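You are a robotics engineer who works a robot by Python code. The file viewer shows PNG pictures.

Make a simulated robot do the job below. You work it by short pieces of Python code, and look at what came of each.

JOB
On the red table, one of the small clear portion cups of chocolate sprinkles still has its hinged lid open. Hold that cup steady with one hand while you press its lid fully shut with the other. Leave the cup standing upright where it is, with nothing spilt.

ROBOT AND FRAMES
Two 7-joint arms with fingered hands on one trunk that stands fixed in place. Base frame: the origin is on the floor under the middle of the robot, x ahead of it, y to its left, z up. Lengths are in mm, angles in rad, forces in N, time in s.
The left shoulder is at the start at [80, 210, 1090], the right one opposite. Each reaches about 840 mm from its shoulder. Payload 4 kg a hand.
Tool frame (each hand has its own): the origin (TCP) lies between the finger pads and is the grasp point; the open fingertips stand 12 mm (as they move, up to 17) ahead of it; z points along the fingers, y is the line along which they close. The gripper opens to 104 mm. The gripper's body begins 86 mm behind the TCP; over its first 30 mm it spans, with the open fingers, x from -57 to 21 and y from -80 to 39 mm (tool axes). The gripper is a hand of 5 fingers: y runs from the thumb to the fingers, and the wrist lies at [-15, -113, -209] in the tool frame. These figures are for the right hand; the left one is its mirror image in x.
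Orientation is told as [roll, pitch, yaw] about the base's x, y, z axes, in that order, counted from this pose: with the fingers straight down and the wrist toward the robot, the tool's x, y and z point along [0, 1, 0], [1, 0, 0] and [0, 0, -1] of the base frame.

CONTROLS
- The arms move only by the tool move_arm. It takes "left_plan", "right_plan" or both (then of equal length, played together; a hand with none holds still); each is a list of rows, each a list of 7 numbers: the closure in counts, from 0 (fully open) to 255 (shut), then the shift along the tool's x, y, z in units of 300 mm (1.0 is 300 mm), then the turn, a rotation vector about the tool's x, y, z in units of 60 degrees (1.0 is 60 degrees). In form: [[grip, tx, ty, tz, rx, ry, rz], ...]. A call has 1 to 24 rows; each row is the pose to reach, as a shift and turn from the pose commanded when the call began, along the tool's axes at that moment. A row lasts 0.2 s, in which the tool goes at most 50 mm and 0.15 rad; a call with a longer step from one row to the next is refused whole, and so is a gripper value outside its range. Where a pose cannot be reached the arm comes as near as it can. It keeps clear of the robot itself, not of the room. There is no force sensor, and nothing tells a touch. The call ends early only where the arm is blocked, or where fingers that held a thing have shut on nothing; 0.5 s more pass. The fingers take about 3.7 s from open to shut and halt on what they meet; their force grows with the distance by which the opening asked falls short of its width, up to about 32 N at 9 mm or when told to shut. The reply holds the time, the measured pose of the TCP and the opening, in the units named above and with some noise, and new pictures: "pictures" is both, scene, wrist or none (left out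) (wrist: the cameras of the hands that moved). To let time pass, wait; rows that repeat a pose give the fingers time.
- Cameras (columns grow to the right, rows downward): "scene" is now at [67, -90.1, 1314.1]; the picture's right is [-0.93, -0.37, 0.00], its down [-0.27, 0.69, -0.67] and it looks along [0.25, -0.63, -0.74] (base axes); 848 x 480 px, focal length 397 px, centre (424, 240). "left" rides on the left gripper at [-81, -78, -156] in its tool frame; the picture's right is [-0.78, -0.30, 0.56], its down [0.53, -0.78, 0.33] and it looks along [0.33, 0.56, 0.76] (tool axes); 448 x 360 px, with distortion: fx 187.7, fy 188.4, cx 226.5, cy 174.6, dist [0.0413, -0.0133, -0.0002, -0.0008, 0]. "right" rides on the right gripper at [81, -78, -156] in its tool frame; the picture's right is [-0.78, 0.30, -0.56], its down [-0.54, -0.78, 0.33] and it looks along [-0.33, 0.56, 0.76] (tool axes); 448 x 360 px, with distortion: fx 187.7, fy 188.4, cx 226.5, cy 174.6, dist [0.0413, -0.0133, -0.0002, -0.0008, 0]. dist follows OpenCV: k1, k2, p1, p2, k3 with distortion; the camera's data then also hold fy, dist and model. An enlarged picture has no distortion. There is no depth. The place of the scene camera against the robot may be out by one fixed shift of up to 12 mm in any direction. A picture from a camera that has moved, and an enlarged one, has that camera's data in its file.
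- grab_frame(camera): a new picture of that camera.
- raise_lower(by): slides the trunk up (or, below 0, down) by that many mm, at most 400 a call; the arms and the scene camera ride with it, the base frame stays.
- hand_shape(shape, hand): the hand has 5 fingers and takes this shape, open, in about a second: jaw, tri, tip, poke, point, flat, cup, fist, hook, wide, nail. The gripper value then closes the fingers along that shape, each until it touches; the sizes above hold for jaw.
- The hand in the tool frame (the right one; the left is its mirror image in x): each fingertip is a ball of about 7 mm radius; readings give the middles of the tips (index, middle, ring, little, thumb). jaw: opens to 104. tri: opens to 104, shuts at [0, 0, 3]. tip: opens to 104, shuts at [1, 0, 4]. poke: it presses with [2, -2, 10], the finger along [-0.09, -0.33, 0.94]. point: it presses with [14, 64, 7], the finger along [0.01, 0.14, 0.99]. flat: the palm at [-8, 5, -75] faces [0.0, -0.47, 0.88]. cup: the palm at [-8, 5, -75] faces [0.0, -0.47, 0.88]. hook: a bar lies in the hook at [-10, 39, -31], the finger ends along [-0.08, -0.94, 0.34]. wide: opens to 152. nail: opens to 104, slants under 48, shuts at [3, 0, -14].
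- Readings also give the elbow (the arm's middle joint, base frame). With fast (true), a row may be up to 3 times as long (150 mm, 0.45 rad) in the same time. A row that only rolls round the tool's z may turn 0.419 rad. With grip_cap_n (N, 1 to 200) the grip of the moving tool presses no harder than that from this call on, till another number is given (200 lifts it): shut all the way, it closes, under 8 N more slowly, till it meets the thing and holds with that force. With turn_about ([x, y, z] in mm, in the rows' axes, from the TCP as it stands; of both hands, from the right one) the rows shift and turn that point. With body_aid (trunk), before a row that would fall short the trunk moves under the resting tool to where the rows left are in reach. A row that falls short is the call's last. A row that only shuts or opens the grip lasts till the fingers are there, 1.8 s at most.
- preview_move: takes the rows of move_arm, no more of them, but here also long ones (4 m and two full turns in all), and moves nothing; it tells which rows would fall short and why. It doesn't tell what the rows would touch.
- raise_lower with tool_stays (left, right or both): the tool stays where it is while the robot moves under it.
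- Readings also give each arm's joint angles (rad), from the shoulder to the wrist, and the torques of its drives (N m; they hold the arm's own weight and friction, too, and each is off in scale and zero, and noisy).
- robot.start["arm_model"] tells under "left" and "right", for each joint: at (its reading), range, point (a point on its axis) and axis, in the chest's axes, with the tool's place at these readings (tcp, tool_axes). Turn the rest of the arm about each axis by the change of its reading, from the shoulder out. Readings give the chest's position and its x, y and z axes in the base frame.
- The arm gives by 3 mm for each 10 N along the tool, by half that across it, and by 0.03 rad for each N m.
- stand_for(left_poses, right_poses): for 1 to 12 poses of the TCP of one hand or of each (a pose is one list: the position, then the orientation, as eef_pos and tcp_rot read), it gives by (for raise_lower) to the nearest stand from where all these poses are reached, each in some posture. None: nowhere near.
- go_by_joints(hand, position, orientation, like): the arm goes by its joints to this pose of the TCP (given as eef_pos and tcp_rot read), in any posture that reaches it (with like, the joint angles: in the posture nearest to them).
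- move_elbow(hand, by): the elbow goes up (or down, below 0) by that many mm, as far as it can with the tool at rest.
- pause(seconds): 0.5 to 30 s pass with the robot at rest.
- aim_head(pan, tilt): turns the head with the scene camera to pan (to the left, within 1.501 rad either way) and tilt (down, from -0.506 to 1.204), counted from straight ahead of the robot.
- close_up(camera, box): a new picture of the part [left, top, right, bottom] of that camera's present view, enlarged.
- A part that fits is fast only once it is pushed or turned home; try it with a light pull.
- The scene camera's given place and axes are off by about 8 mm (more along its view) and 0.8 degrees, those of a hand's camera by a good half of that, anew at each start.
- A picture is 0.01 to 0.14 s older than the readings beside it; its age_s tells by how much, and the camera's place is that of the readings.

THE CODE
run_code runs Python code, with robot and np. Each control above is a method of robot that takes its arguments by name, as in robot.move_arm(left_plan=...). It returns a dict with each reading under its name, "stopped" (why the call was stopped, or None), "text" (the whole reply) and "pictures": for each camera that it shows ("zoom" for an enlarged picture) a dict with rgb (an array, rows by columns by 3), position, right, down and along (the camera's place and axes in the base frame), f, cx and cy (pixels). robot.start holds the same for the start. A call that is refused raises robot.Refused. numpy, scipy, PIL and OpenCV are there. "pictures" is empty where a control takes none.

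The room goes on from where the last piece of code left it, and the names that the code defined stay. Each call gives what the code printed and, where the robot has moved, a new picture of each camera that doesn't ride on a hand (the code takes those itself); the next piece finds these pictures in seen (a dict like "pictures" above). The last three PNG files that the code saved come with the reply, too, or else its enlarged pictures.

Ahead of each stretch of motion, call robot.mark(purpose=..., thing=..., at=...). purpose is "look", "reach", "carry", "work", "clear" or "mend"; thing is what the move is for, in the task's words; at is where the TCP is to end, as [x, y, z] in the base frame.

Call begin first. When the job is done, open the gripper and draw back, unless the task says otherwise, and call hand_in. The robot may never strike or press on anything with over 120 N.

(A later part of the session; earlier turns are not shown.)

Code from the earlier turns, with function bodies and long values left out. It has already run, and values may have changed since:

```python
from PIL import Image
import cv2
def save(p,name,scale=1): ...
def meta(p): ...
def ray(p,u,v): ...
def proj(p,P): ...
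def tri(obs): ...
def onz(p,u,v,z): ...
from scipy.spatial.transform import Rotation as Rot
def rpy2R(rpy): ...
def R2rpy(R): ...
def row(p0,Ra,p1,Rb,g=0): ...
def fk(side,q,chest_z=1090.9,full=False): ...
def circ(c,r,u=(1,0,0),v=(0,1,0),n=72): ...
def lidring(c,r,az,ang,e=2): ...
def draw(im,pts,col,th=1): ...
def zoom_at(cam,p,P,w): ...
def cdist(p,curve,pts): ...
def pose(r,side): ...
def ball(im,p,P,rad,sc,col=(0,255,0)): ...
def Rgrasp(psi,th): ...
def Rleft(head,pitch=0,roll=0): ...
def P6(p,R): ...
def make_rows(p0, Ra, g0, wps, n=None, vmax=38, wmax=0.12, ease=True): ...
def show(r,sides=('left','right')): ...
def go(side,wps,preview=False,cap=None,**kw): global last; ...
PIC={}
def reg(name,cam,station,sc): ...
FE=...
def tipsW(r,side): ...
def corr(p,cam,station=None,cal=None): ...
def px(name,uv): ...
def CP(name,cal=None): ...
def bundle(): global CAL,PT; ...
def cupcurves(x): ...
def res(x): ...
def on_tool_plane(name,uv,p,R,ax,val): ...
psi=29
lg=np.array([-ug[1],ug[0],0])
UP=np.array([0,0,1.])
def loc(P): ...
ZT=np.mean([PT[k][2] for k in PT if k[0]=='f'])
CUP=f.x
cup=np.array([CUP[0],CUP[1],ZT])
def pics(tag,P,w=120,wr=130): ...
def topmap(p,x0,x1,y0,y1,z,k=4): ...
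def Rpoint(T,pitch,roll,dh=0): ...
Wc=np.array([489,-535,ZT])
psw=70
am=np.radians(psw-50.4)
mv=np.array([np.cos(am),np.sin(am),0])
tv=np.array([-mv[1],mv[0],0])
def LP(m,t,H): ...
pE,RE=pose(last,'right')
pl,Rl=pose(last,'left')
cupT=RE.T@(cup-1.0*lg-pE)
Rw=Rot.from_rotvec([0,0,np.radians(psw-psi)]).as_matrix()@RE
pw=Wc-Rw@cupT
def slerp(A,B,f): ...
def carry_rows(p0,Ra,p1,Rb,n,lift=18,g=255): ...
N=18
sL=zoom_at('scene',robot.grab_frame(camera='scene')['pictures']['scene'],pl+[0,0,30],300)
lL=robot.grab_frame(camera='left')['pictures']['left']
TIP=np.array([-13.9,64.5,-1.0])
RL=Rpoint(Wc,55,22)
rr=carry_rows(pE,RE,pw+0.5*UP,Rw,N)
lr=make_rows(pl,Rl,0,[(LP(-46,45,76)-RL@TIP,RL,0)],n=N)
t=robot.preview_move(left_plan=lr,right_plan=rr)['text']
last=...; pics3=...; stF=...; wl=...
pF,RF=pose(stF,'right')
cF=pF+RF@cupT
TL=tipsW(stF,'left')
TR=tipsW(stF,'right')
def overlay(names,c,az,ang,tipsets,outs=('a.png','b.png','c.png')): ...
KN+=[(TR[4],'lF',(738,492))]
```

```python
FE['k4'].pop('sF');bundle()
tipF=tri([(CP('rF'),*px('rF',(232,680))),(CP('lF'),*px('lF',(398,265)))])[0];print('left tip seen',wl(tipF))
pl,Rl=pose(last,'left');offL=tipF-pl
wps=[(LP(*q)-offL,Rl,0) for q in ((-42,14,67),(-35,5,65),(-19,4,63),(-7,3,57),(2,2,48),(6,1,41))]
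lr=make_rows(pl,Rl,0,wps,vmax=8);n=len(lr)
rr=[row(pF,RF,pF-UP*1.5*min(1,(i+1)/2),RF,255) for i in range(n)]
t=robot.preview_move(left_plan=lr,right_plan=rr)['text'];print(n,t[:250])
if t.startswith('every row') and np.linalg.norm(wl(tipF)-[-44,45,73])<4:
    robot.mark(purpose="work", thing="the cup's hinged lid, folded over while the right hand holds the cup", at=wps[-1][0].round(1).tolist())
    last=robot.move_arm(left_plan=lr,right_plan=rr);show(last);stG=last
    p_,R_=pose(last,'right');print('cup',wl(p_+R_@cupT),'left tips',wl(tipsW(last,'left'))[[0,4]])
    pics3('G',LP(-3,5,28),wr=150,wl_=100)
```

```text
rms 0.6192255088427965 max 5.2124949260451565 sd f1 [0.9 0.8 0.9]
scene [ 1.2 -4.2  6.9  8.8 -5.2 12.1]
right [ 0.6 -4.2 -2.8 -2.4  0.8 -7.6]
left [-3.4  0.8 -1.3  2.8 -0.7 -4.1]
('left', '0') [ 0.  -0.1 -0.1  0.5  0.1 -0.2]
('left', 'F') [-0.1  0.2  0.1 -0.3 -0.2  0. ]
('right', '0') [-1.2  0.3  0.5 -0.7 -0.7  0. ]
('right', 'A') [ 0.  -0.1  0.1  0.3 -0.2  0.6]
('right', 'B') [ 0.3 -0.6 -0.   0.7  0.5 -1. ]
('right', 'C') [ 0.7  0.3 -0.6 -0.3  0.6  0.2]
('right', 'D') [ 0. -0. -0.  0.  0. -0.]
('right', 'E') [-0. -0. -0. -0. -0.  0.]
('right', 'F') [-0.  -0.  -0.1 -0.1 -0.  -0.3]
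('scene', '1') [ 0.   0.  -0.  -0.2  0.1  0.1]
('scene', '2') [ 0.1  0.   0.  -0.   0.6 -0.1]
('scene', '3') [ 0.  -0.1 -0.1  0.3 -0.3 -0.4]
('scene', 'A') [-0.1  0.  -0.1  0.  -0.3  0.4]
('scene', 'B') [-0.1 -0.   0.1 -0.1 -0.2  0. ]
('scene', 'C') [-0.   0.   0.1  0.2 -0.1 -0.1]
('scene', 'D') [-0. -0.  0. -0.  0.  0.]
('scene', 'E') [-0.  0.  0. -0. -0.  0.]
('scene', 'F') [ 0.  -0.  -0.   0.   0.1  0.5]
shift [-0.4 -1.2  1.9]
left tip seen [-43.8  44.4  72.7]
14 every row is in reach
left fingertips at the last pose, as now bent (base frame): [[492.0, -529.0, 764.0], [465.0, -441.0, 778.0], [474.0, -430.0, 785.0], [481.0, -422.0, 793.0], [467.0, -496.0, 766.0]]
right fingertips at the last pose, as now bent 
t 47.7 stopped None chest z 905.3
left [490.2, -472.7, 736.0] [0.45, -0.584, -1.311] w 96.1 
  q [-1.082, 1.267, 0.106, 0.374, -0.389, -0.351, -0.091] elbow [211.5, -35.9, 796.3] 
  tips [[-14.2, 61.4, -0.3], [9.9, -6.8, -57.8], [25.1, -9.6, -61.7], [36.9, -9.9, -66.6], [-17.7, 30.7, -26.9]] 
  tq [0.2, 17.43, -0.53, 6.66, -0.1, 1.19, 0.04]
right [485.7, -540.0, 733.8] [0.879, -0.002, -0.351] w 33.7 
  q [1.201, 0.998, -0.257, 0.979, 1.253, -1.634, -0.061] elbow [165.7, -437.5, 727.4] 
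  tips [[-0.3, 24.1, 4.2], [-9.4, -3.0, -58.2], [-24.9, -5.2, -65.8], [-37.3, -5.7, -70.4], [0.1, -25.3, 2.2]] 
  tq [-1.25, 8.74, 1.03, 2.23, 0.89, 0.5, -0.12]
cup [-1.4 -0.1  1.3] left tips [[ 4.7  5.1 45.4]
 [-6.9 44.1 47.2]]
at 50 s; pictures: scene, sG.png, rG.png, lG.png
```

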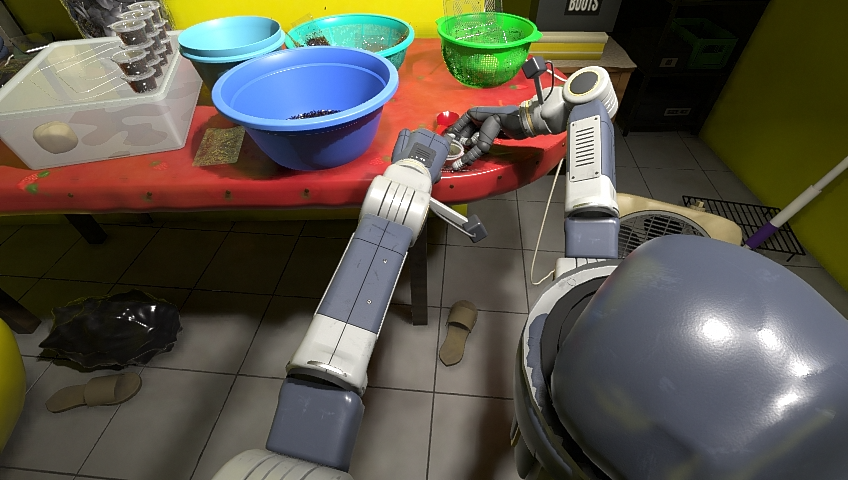

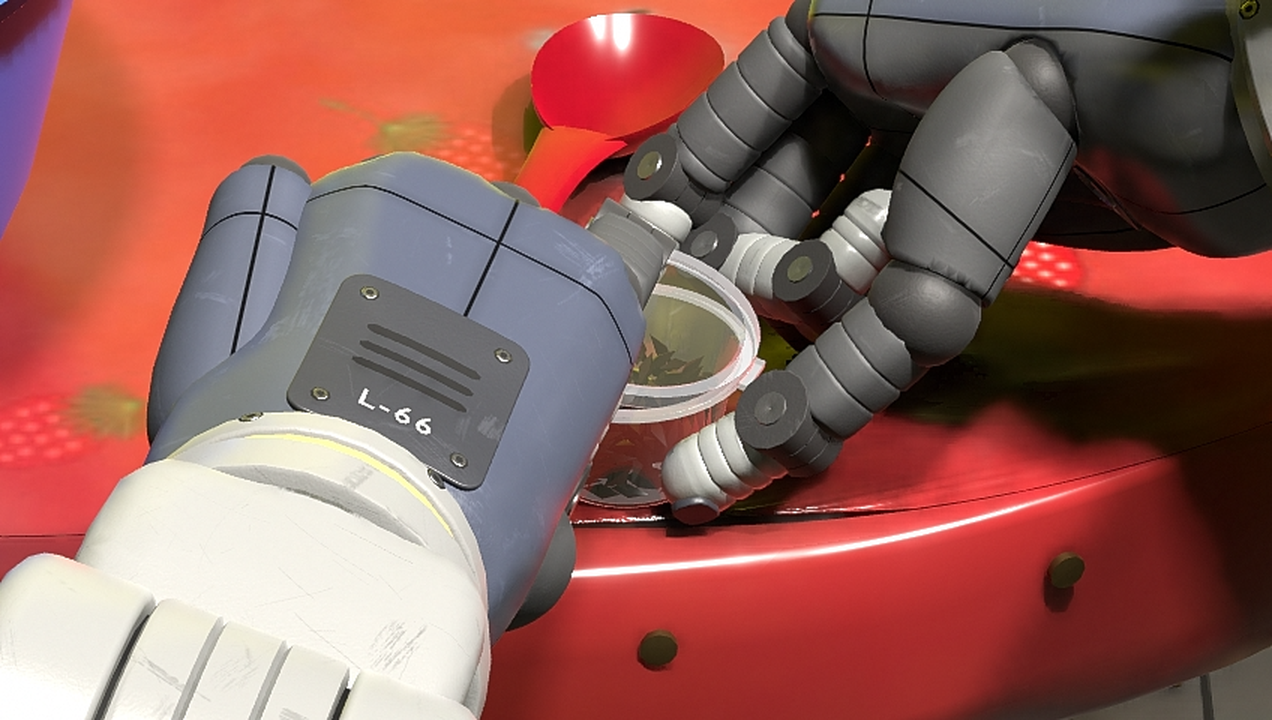

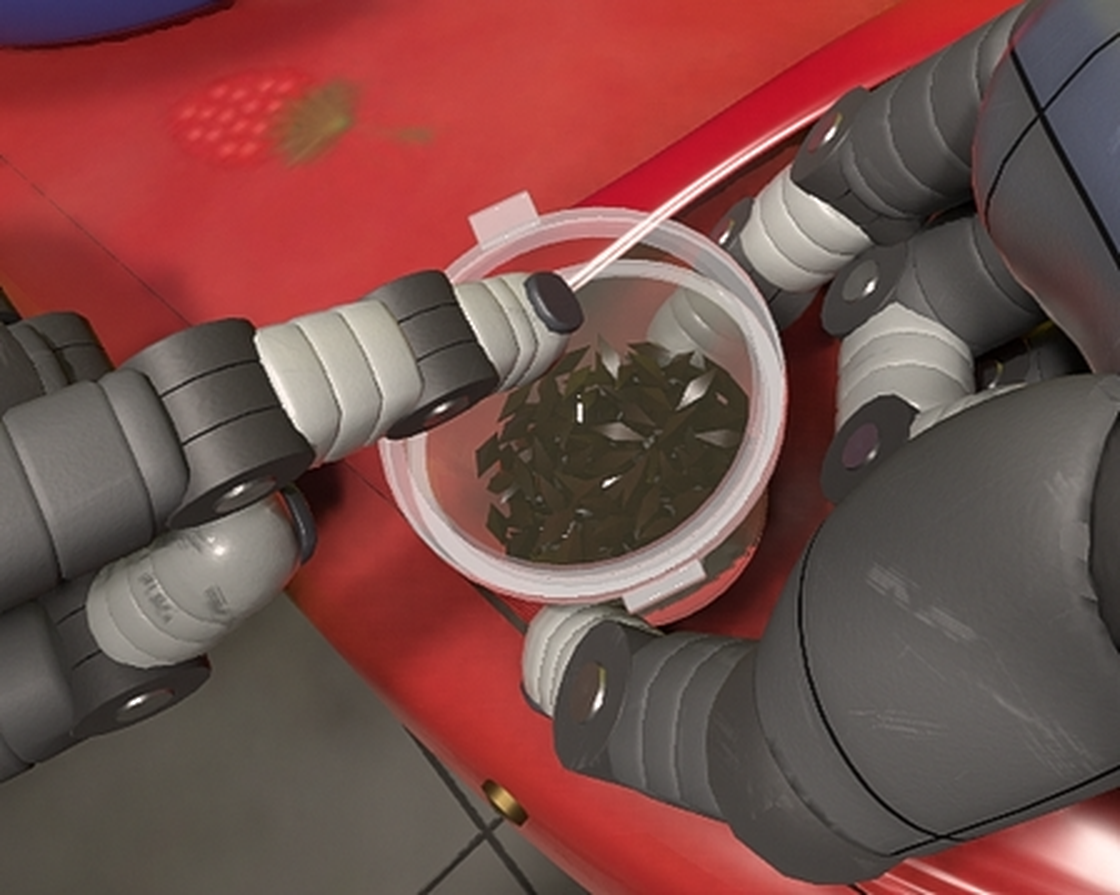

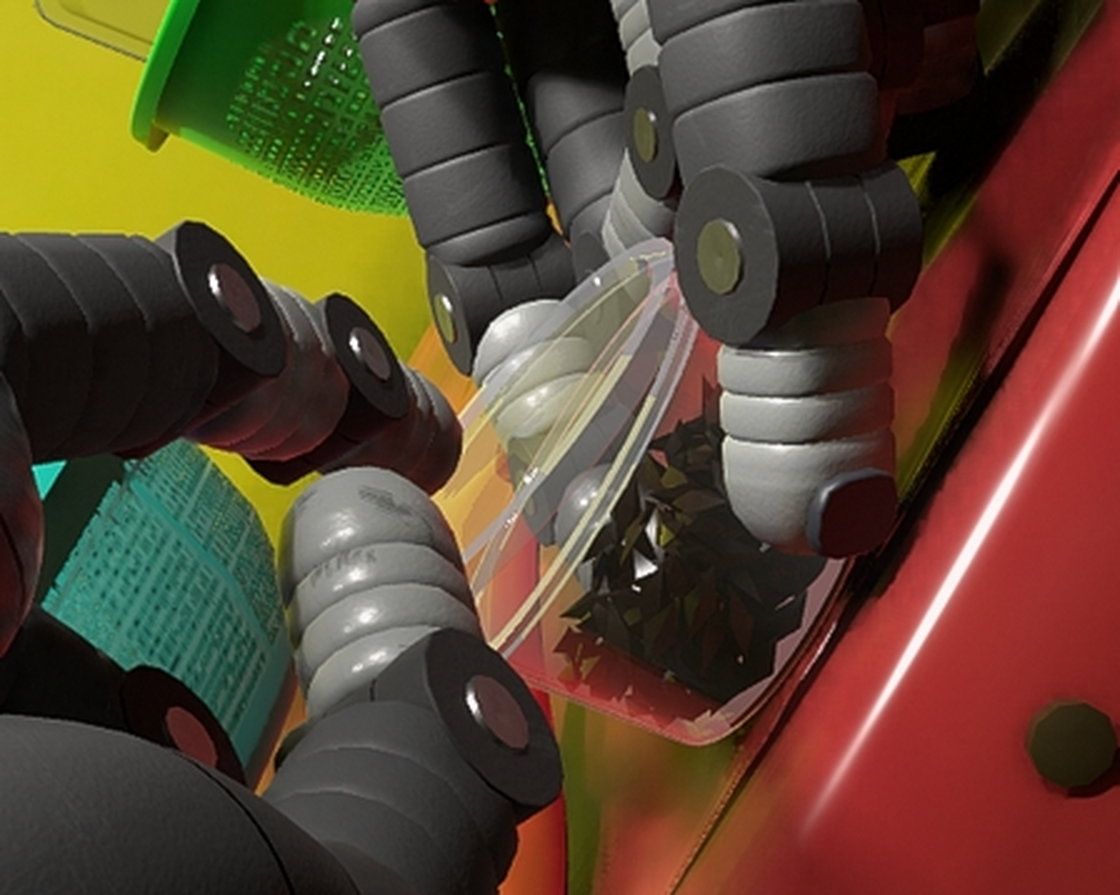

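```python
pG,RG=pose(stG,'right')
def toolview(name,r,size=700,half=45):
    p,R=pose(r,'right');c=p+R@cupT;u=R[:,2]*[1,1,0];u/=np.linalg.norm(u);l=np.array([-u[1],u[0],0])
    A,B=np.meshgrid(np.linspace(half,-half,size),np.linspace(half,-half,size))
    P=c+A.ravel()[:,None]*l+B.ravel()[:,None]*u+27*UP
    uv=proj(corr(PIC[name][0],'right'),P).astype(np.float32)
    im=cv2.remap(PIC[name][0]['rgb'],uv[:,0].reshape(size,size),uv[:,1].reshape(size,size),cv2.INTER_CUBIC)
    cv2.circle(im,(size//2,size//2),int(25.5*size/2/half),(0,255,0),1);return im
Image.fromarray(np.hstack([toolview('rF',stF),toolview('rG',stG)])).save('a.png')
print('tip',wl(tri([(CP('rG'),*px('rG',(522,328))),(CP('lG'),*px('lG',(400,435)))])[0]))
overlay(['lG'],pG+RG@cupT,am+np.pi,np.radians(15),[tipsW(stG,'right')[4]],outs=['b.png'])
```

```text
tip [ 6.3  2.3 42.3]
at 50 s; pictures: a.png, b.png
```

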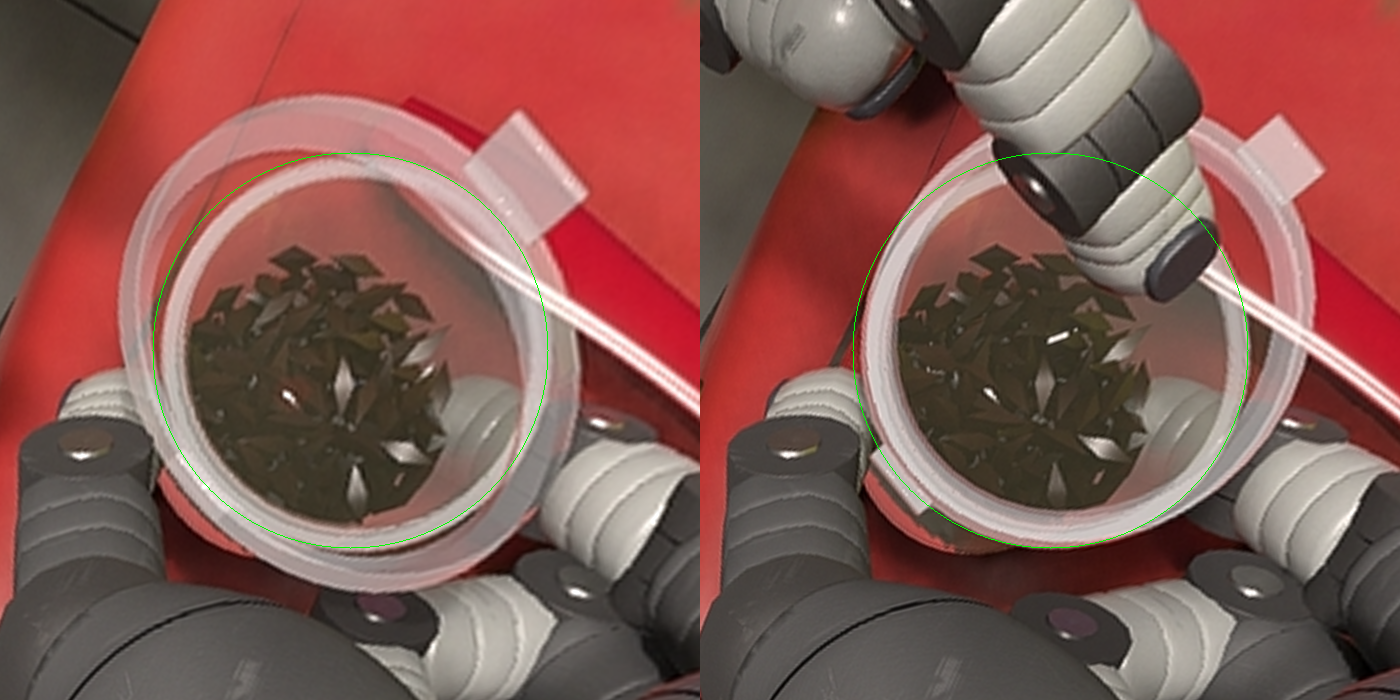

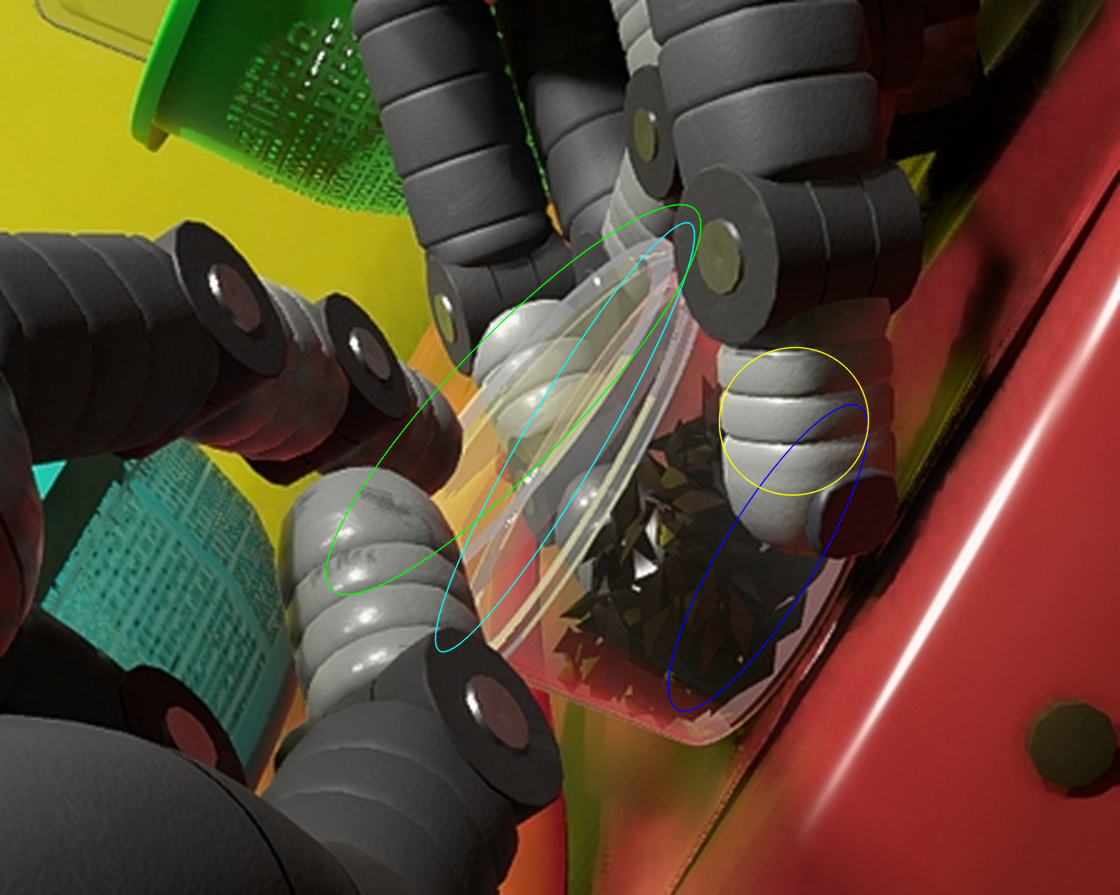

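```python
pl,Rl=pose(last,'left');tgt=pl+1.5*mv-1.0*tv-11*UP
robot.mark(purpose="work", thing="the cup's hinged lid, pressed shut", at=tgt.round(1).tolist())
go('left',[(pl+1.5*mv-1.0*tv-6*UP,Rl,0),(tgt,Rl,0)],n=6);stH=last;show(last,('right',))
print('left tips',wl(tipsW(last,'left'))[[0,4]],'aim',tgt)
pics3('H',LP(0,2,24),w=110,wr=130,wl_=85)
```

```text
t 52.4 stopped None chest z 905.3
left [491.6, -473.9, 727.1] [0.451, -0.591, -1.312] w 0.0 
  q [-1.079, 1.267, 0.105, 0.335, -0.424, -0.309, -0.049] elbow [212.4, -38.6, 795.0] 
  tips [[-12.8, 64.1, -0.8], [9.9, -6.8, -57.8], [25.1, -9.6, -61.7], [36.9, -9.9, -66.6], [-17.7, 30.7, -26.9]] 
  tq [0.54, 15.09, -0.62, 4.95, -0.03, 0.76, -0.02]
t 52.4 stopped None chest z 905.3
right [485.5, -540.1, 733.9] [0.879, -0.002, -0.351] w 32.7 
  q [1.201, 0.998, -0.257, 0.977, 1.253, -1.634, -0.061] elbow [165.7, -437.5, 727.4] 
  tips [[-0.3, 24.1, 4.2], [-9.4, -3.0, -58.2], [-25.3, -4.0, -64.5], [-37.3, -5.7, -70.4], [0.1, -25.3, 2.2]] 
  tq [-2.03, 9.06, 1.12, 2.6, 1.03, 0.47, -0.14]
left tips [[ 6.5  1.9 39.2]
 [-6.  42.7 38.3]] aim [ 491.94853775 -473.1388801   725.        ]
at 55 s; pictures: scene, sH.png, rH.png, lH.png
```

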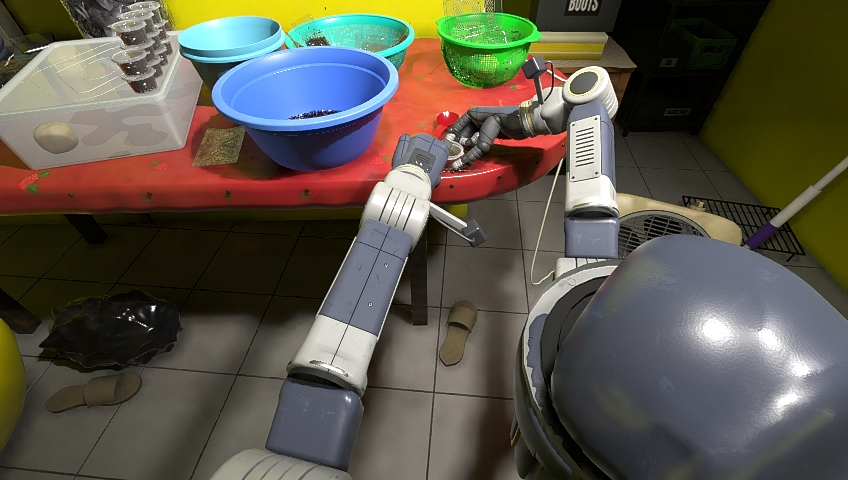

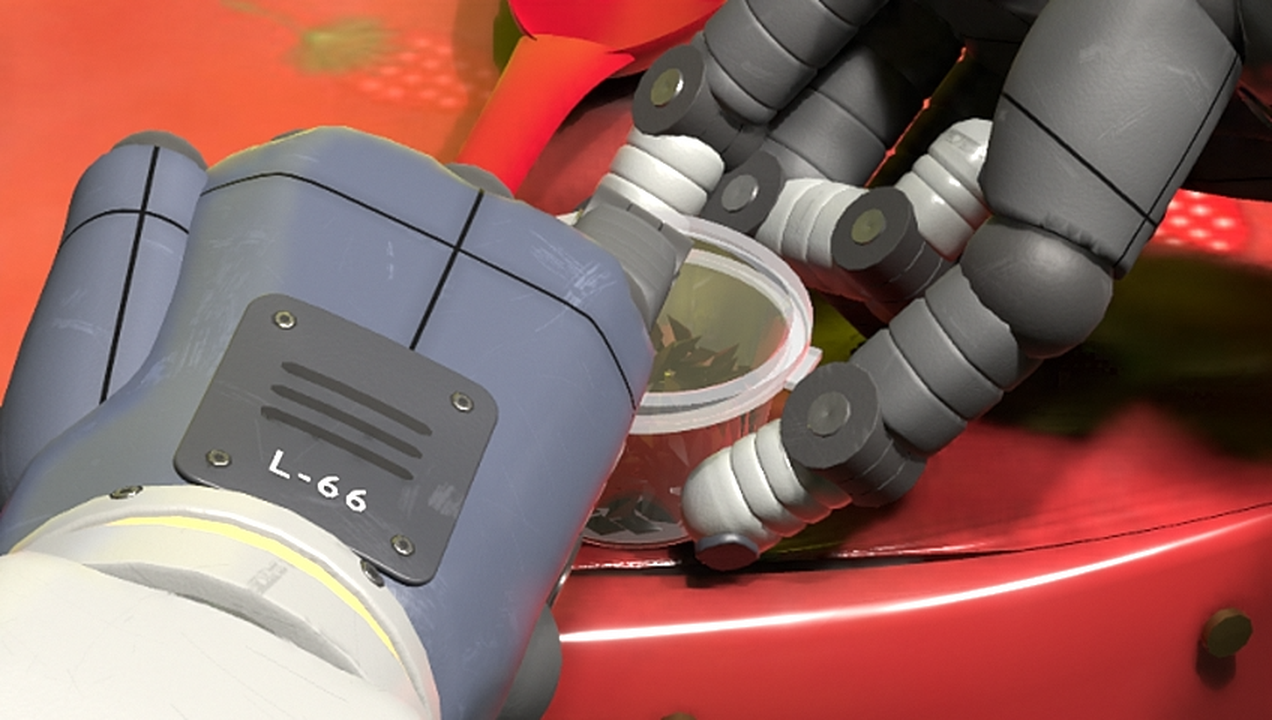

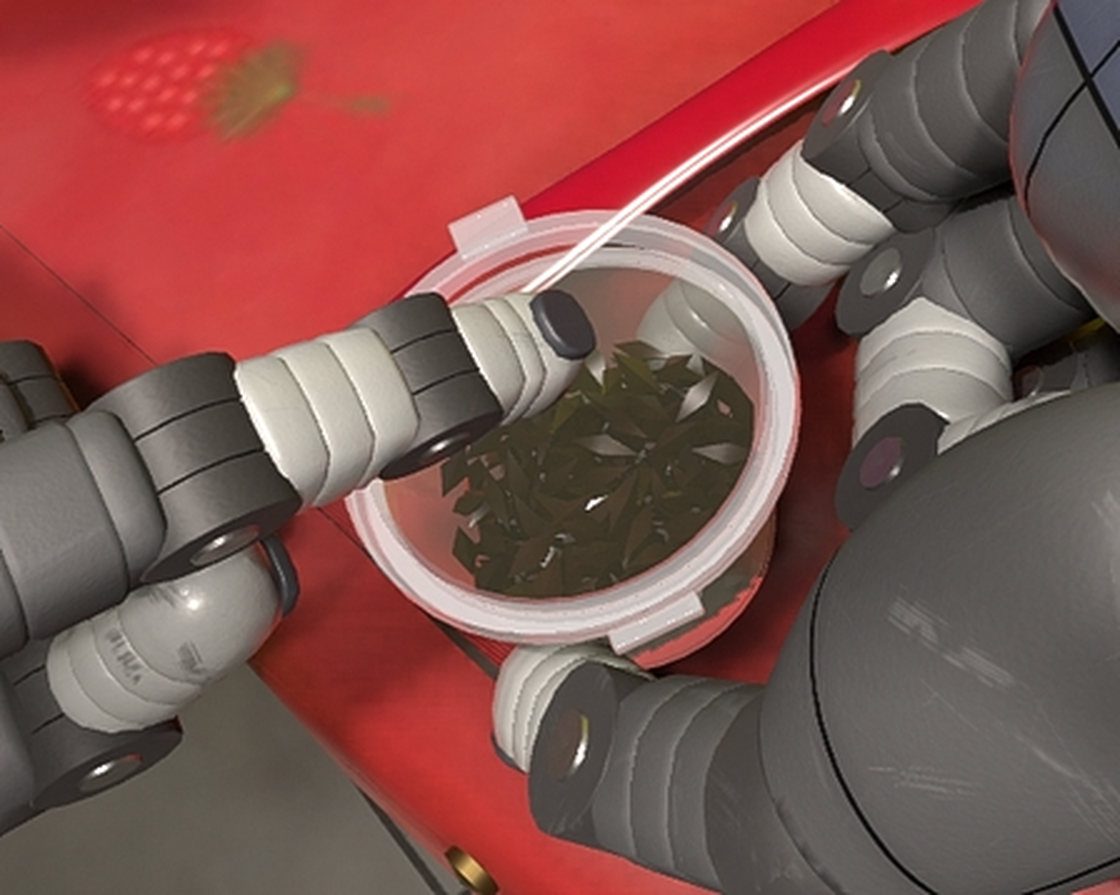

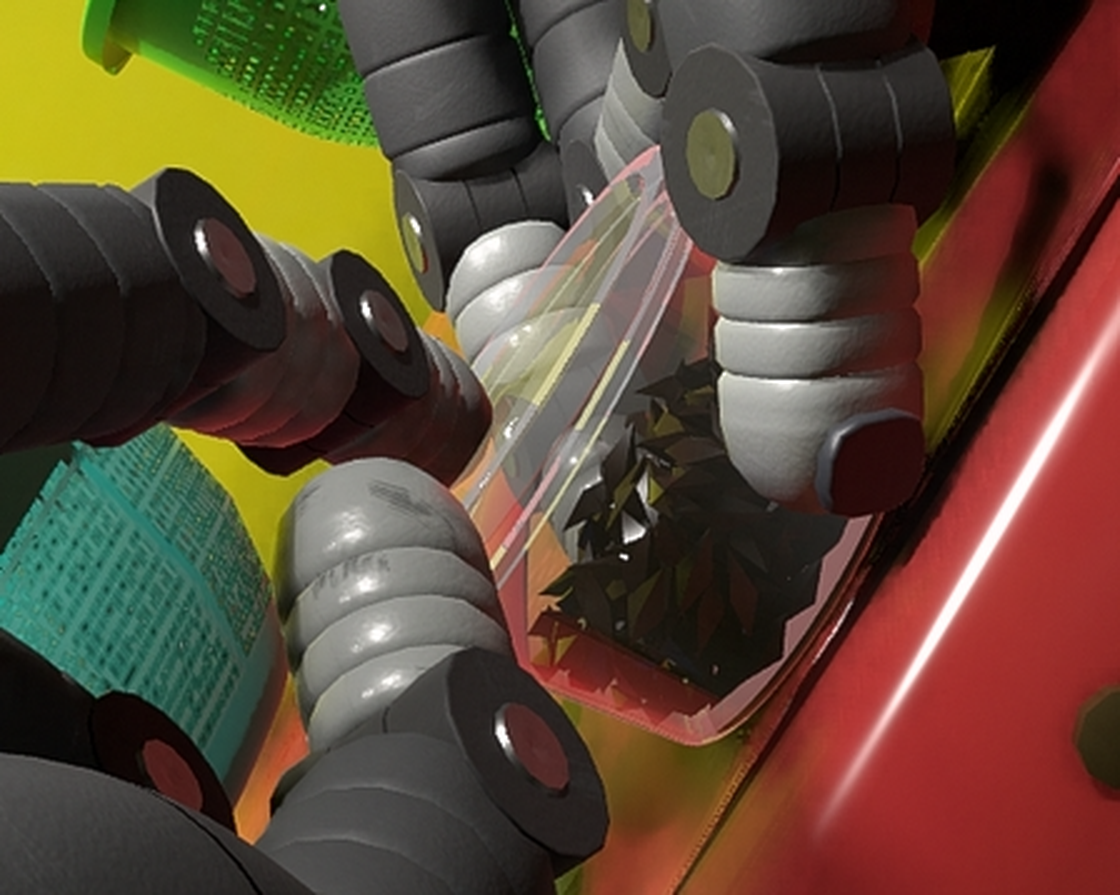

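```python
pl,Rl=pose(last,'left');tgt=pl+0.5*mv+1.0*tv-8*UP
robot.mark(purpose="work", thing="the cup's hinged lid, pressed shut", at=tgt.round(1).tolist())
go('left',[(tgt,Rl,0)],n=5);stI=last;show(last,('right',))
print('left tips',wl(tipsW(last,'left'))[[0,4]],'aim',tgt)
pics3('I',LP(0,2,24),w=110,wr=130,wl_=85)
```

```text
t 56.6 stopped None chest z 905.3
left [491.2, -471.8, 721.4] [0.45, -0.605, -1.312] w 0.0 
  q [-1.077, 1.25, 0.105, 0.347, -0.426, -0.291, -0.042] elbow [209.9, -36.5, 791.0] 
  tips [[-13.3, 65.7, -0.9], [9.9, -6.8, -57.8], [25.1, -9.6, -61.7], [36.9, -9.9, -66.6], [-17.7, 30.7, -26.9]] 
  tq [0.63, 12.31, -0.6, 2.89, -0.09, -0.35, -0.16]
t 56.6 stopped None chest z 905.3
right [485.5, -540.0, 734.1] [0.88, -0.003, -0.353] w 31.8 
  q [1.201, 0.998, -0.257, 0.976, 1.253, -1.634, -0.061] elbow [165.7, -437.5, 727.4] 
  tips [[-1.1, 23.9, 3.4], [-9.4, -3.0, -58.2], [-24.9, -4.4, -64.9], [-37.3, -5.7, -70.4], [0.1, -25.3, 2.2]] 
  tq [-1.65, 8.59, 1.09, 2.44, 1.04, 0.4, -0.11]
left tips [[ 6.2  3.2 35.1]
 [-5.6 45.3 32.9]] aim [ 491.73557716 -472.79021676  719.1       ]
at 59 s; pictures: scene, sI.png, rI.png, lI.png
```

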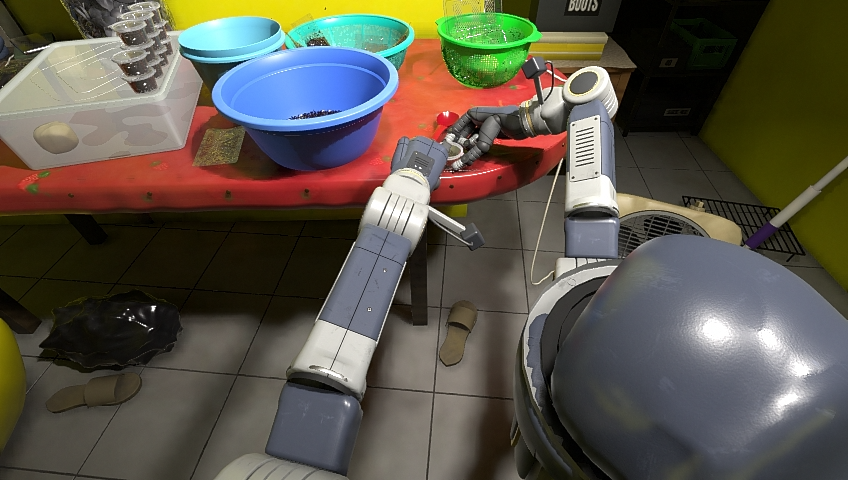

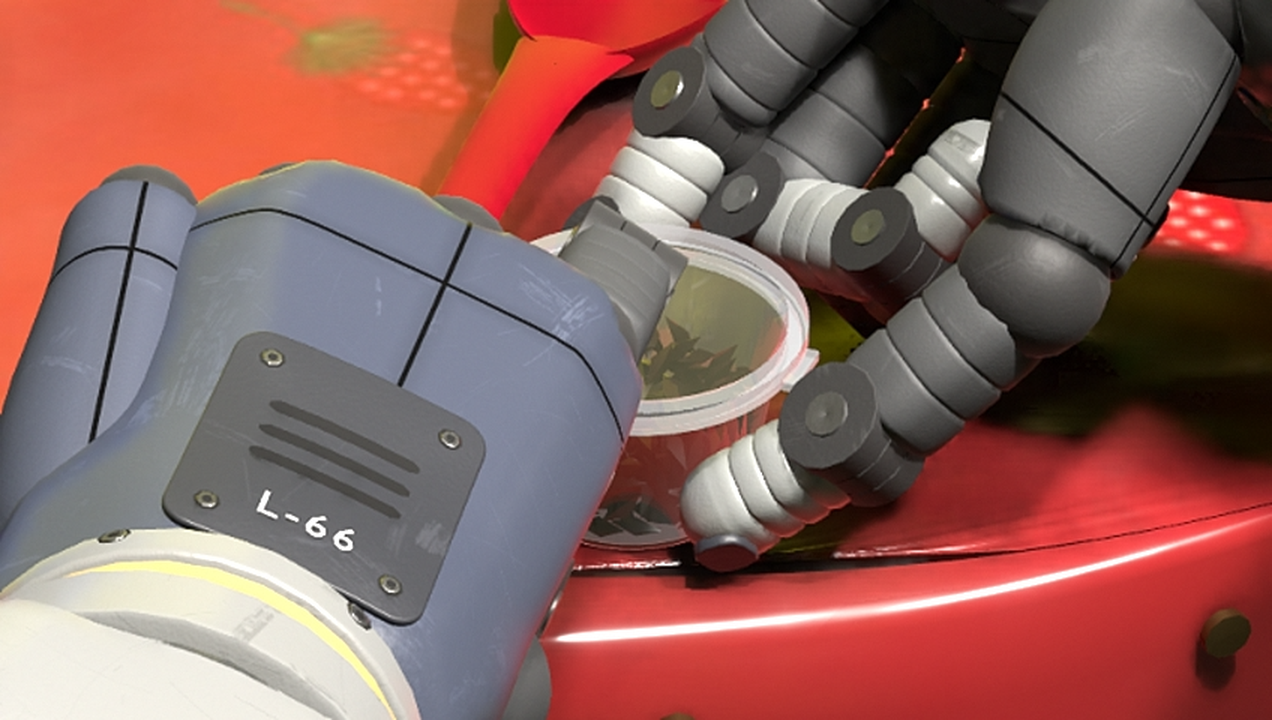

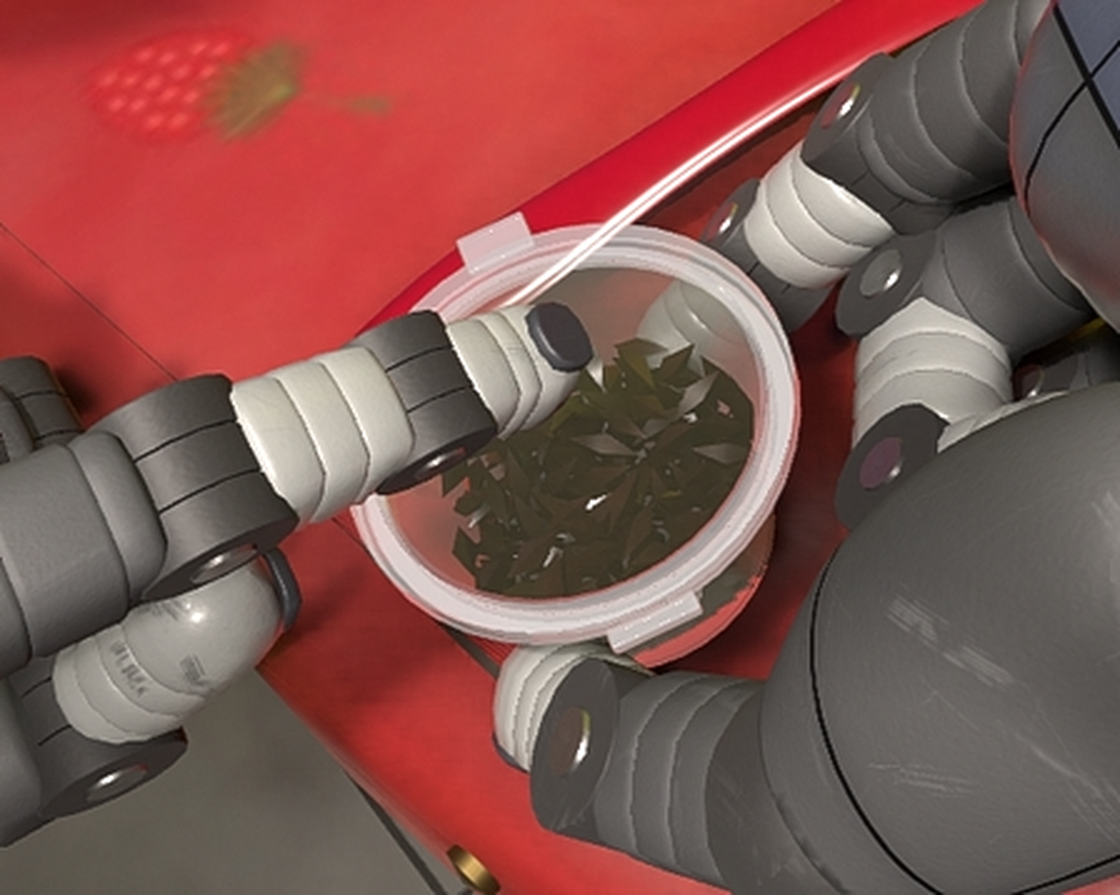

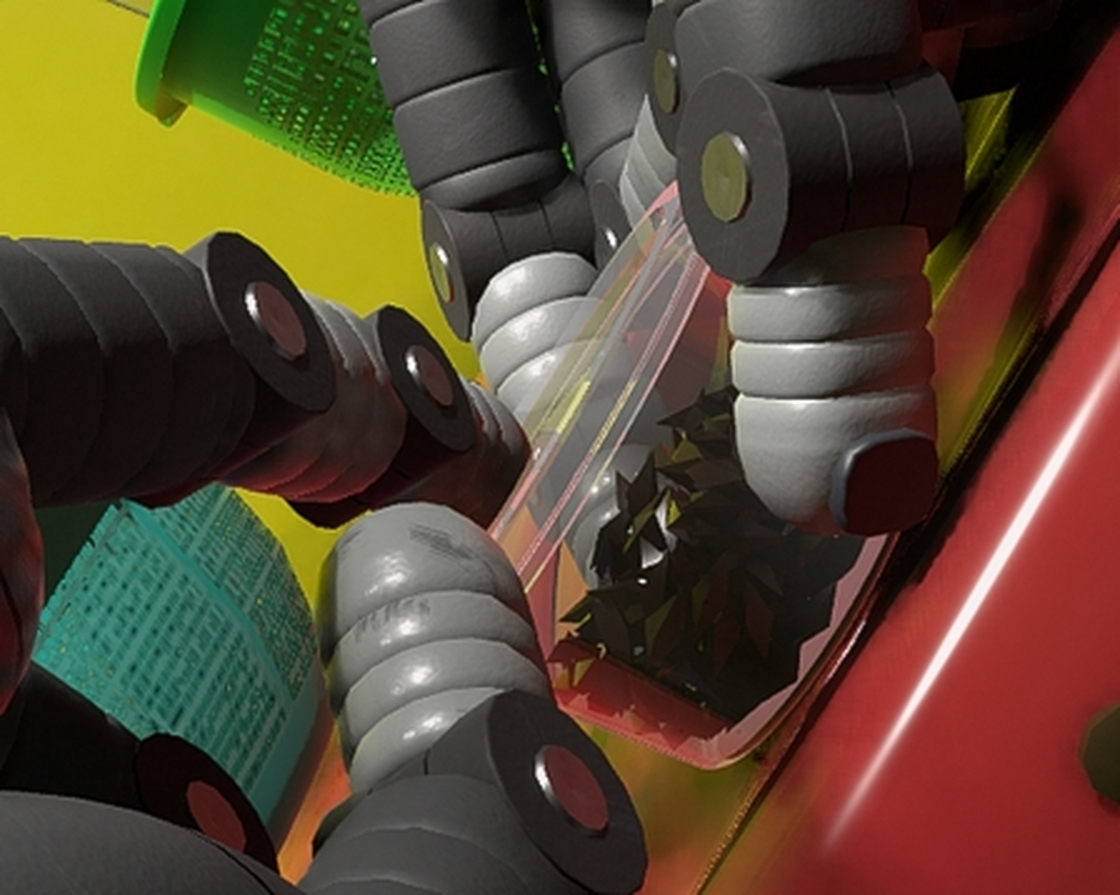

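```python
pl,Rl=pose(last,'left');tgt=pl+0.5*mv-7*UP
robot.mark(purpose="work", thing="the cup's hinged lid, pressed shut", at=tgt.round(1).tolist())
go('left',[(tgt,Rl,0)],n=4);stJ=last;show(last,('right',))
print('left tips',wl(tipsW(last,'left'))[[0,4]],'aim',tgt)
pics3('J',LP(0,2,24),w=110,wr=130,wl_=85)
```

```text
t 60.4 stopped None chest z 905.8
left [492.1, -473.5, 721.4] [0.451, -0.623, -1.317] w 96.2 
  q [-1.073, 1.248, 0.105, 0.337, -0.442, -0.262, -0.021] elbow [211.6, -33.5, 792.3] 
  tips [[-14.3, 63.8, -1.6], [9.9, -6.8, -57.8], [25.1, -9.6, -61.7], [36.9, -9.9, -66.6], [-17.7, 30.7, -26.9]] 
  tq [1.06, 8.03, -0.42, -0.1, -0.19, -1.61, -0.28]
t 60.4 stopped None chest z 905.8
right [485.3, -539.7, 734.1] [0.88, -0.004, -0.354] w 30.9 
  q [1.201, 0.998, -0.258, 0.976, 1.253, -1.632, -0.061] elbow [165.7, -437.5, 727.4] 
  tips [[0.2, 24.9, 4.8], [-8.6, -2.9, -54.4], [-24.8, -5.8, -61.9], [-36.2, -6.7, -67.9], [0.1, -25.3, 2.2]] 
  tq [-1.39, 9.19, 1.49, 2.55, 1.3, 0.48, -0.06]
left tips [[ 5.2  3.7 35.2]
 [-5.3 44.1 33.2]] aim [ 491.67102873 -471.63227422  714.4       ]
at 60 s; pictures: scene, sJ.png, rJ.png, lJ.png
```

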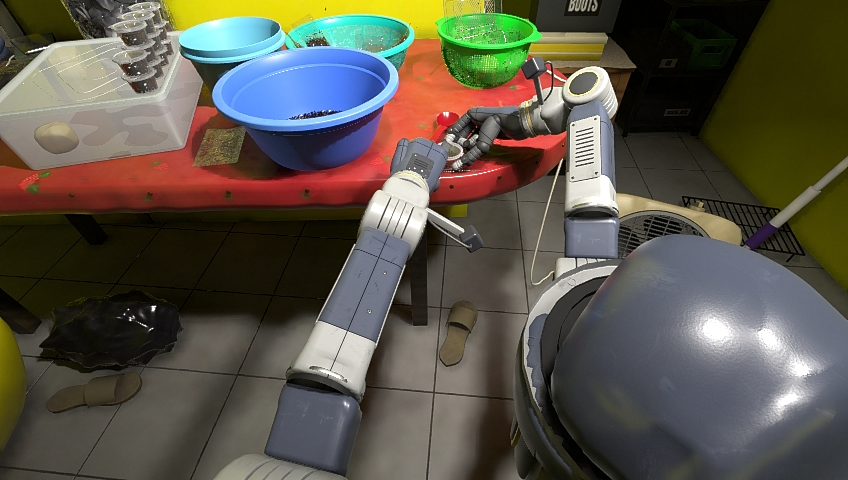

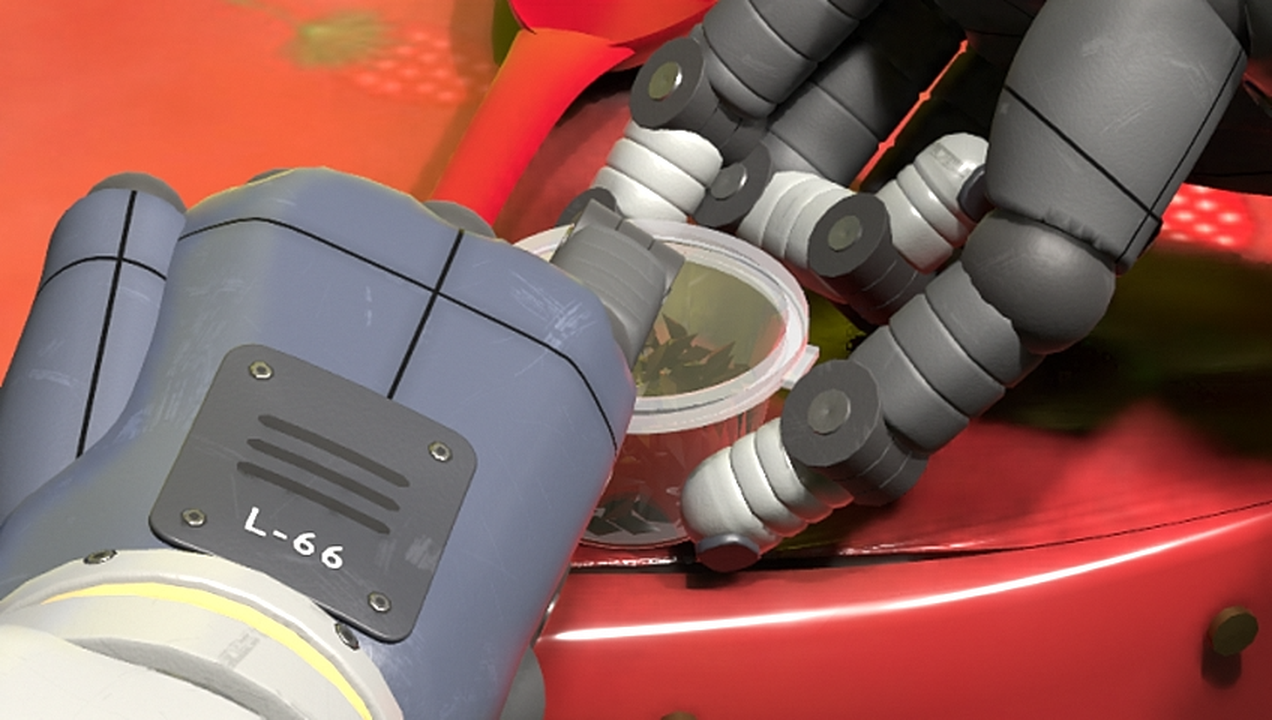

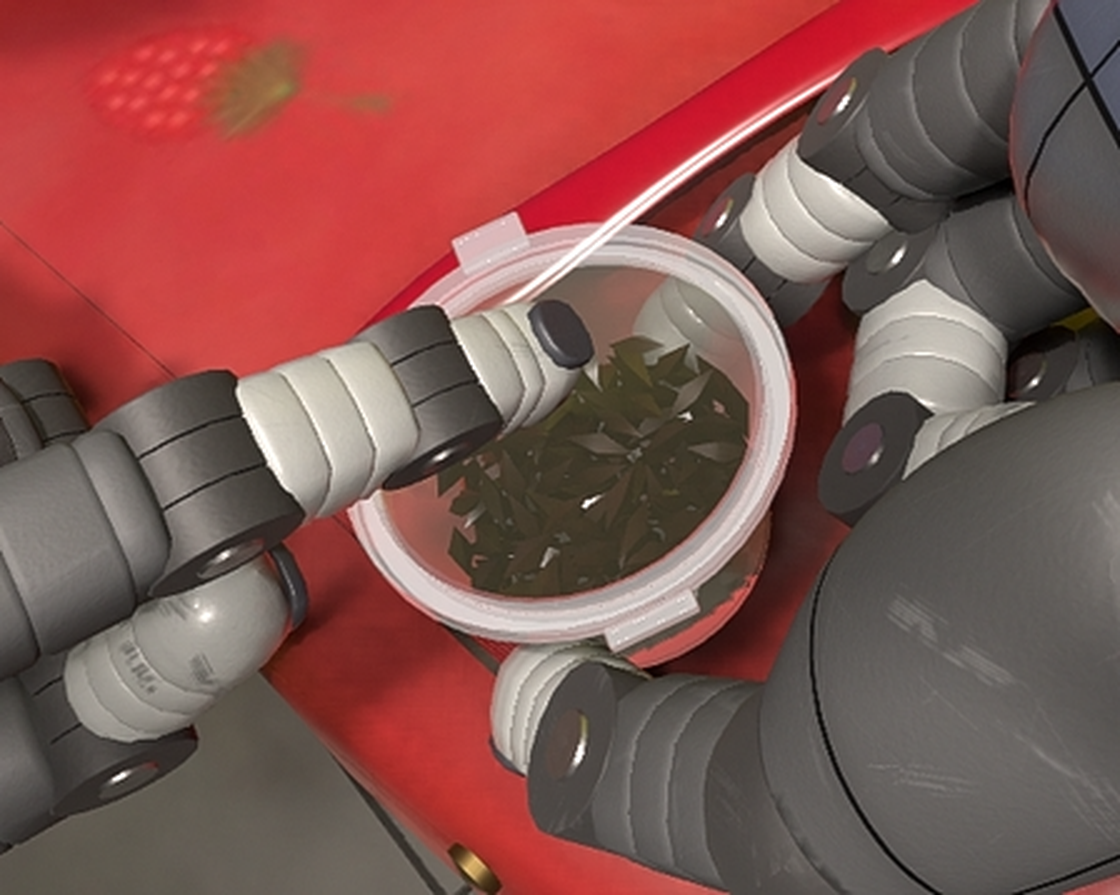

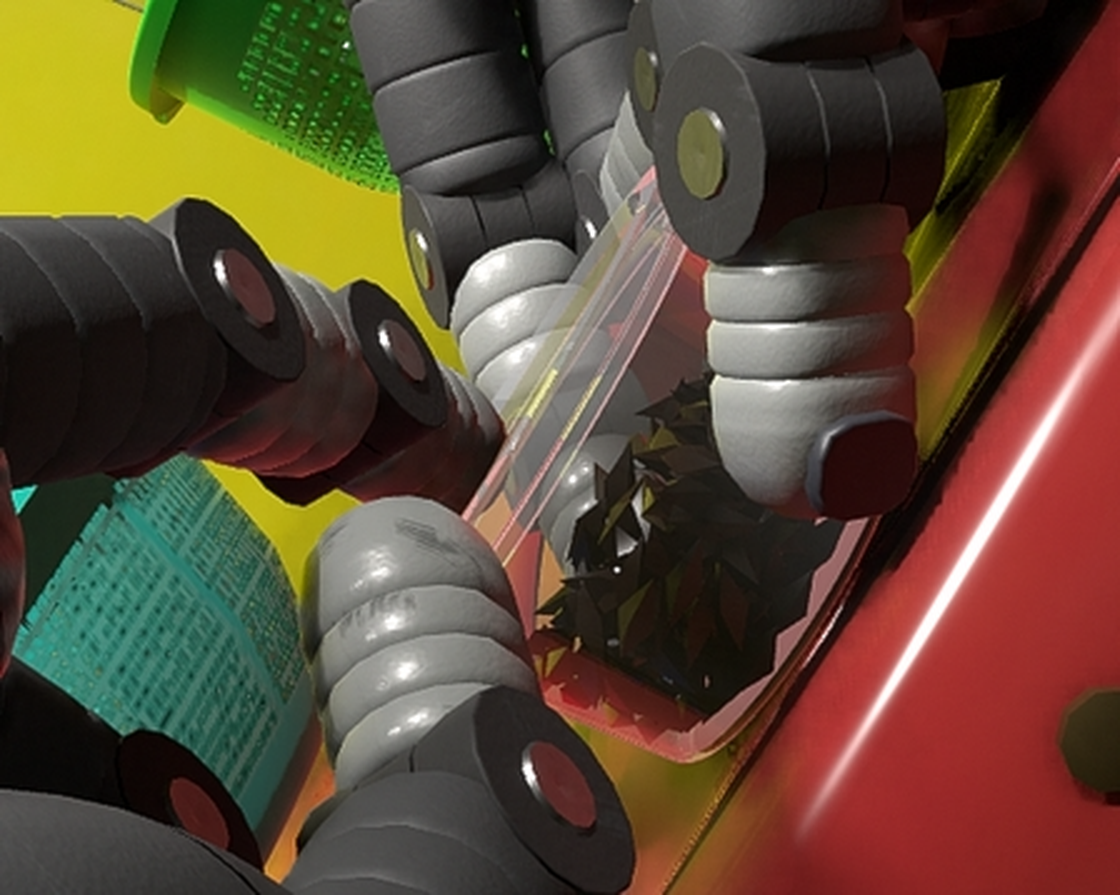

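```python
pl,Rl=pose(last,'left');tgt=pl+0.5*tv-9*UP
robot.mark(purpose="work", thing="the cup's hinged lid, pressed shut", at=(pl-3*UP).round(1).tolist())
go('left',[(tgt,Rl,0)],n=4);stK=last;show(last,('right',))
print('left tips',wl(tipsW(last,'left'))[[0,4]],'aim',tgt)
pics3('K',LP(0,2,24),w=110,wr=130,wl_=85)
```

```text
t 61.9 stopped None chest z 905.3
left [490.9, -473.5, 716.7] [0.452, -0.644, -1.318] w 0.0 
  q [-1.073, 1.236, 0.105, 0.332, -0.478, -0.225, 0.024] elbow [208.8, -33.5, 787.5] 
  tips [[-13.3, 65.0, -0.5], [9.9, -6.8, -57.8], [25.1, -9.6, -61.7], [36.9, -9.9, -66.6], [-17.7, 30.7, -26.9]] 
  tq [0.14, 2.96, -0.4, -3.48, -0.31, -3.26, -0.44]
t 61.9 stopped None chest z 905.3
right [485.4, -539.5, 734.3] [0.879, -0.003, -0.354] w 31.5 
  q [1.199, 0.998, -0.257, 0.972, 1.253, -1.63, -0.065] elbow [165.7, -437.5, 727.4] 
  tips [[0.2, 24.9, 4.8], [-8.6, -2.9, -54.4], [-25.3, -6.0, -60.8], [-36.2, -7.1, -67.2], [0.1, -25.3, 2.2]] 
  tq [-1.71, 9.12, 1.57, 2.76, 1.41, 0.28, 0.0]
left tips [[ 5.4  3.4 31.9]
 [-6.4 45.2 28.7]] aim [ 491.93227422 -473.02897127  712.4       ]
at 62 s; pictures: scene, sK.png, rK.png, lK.png
```

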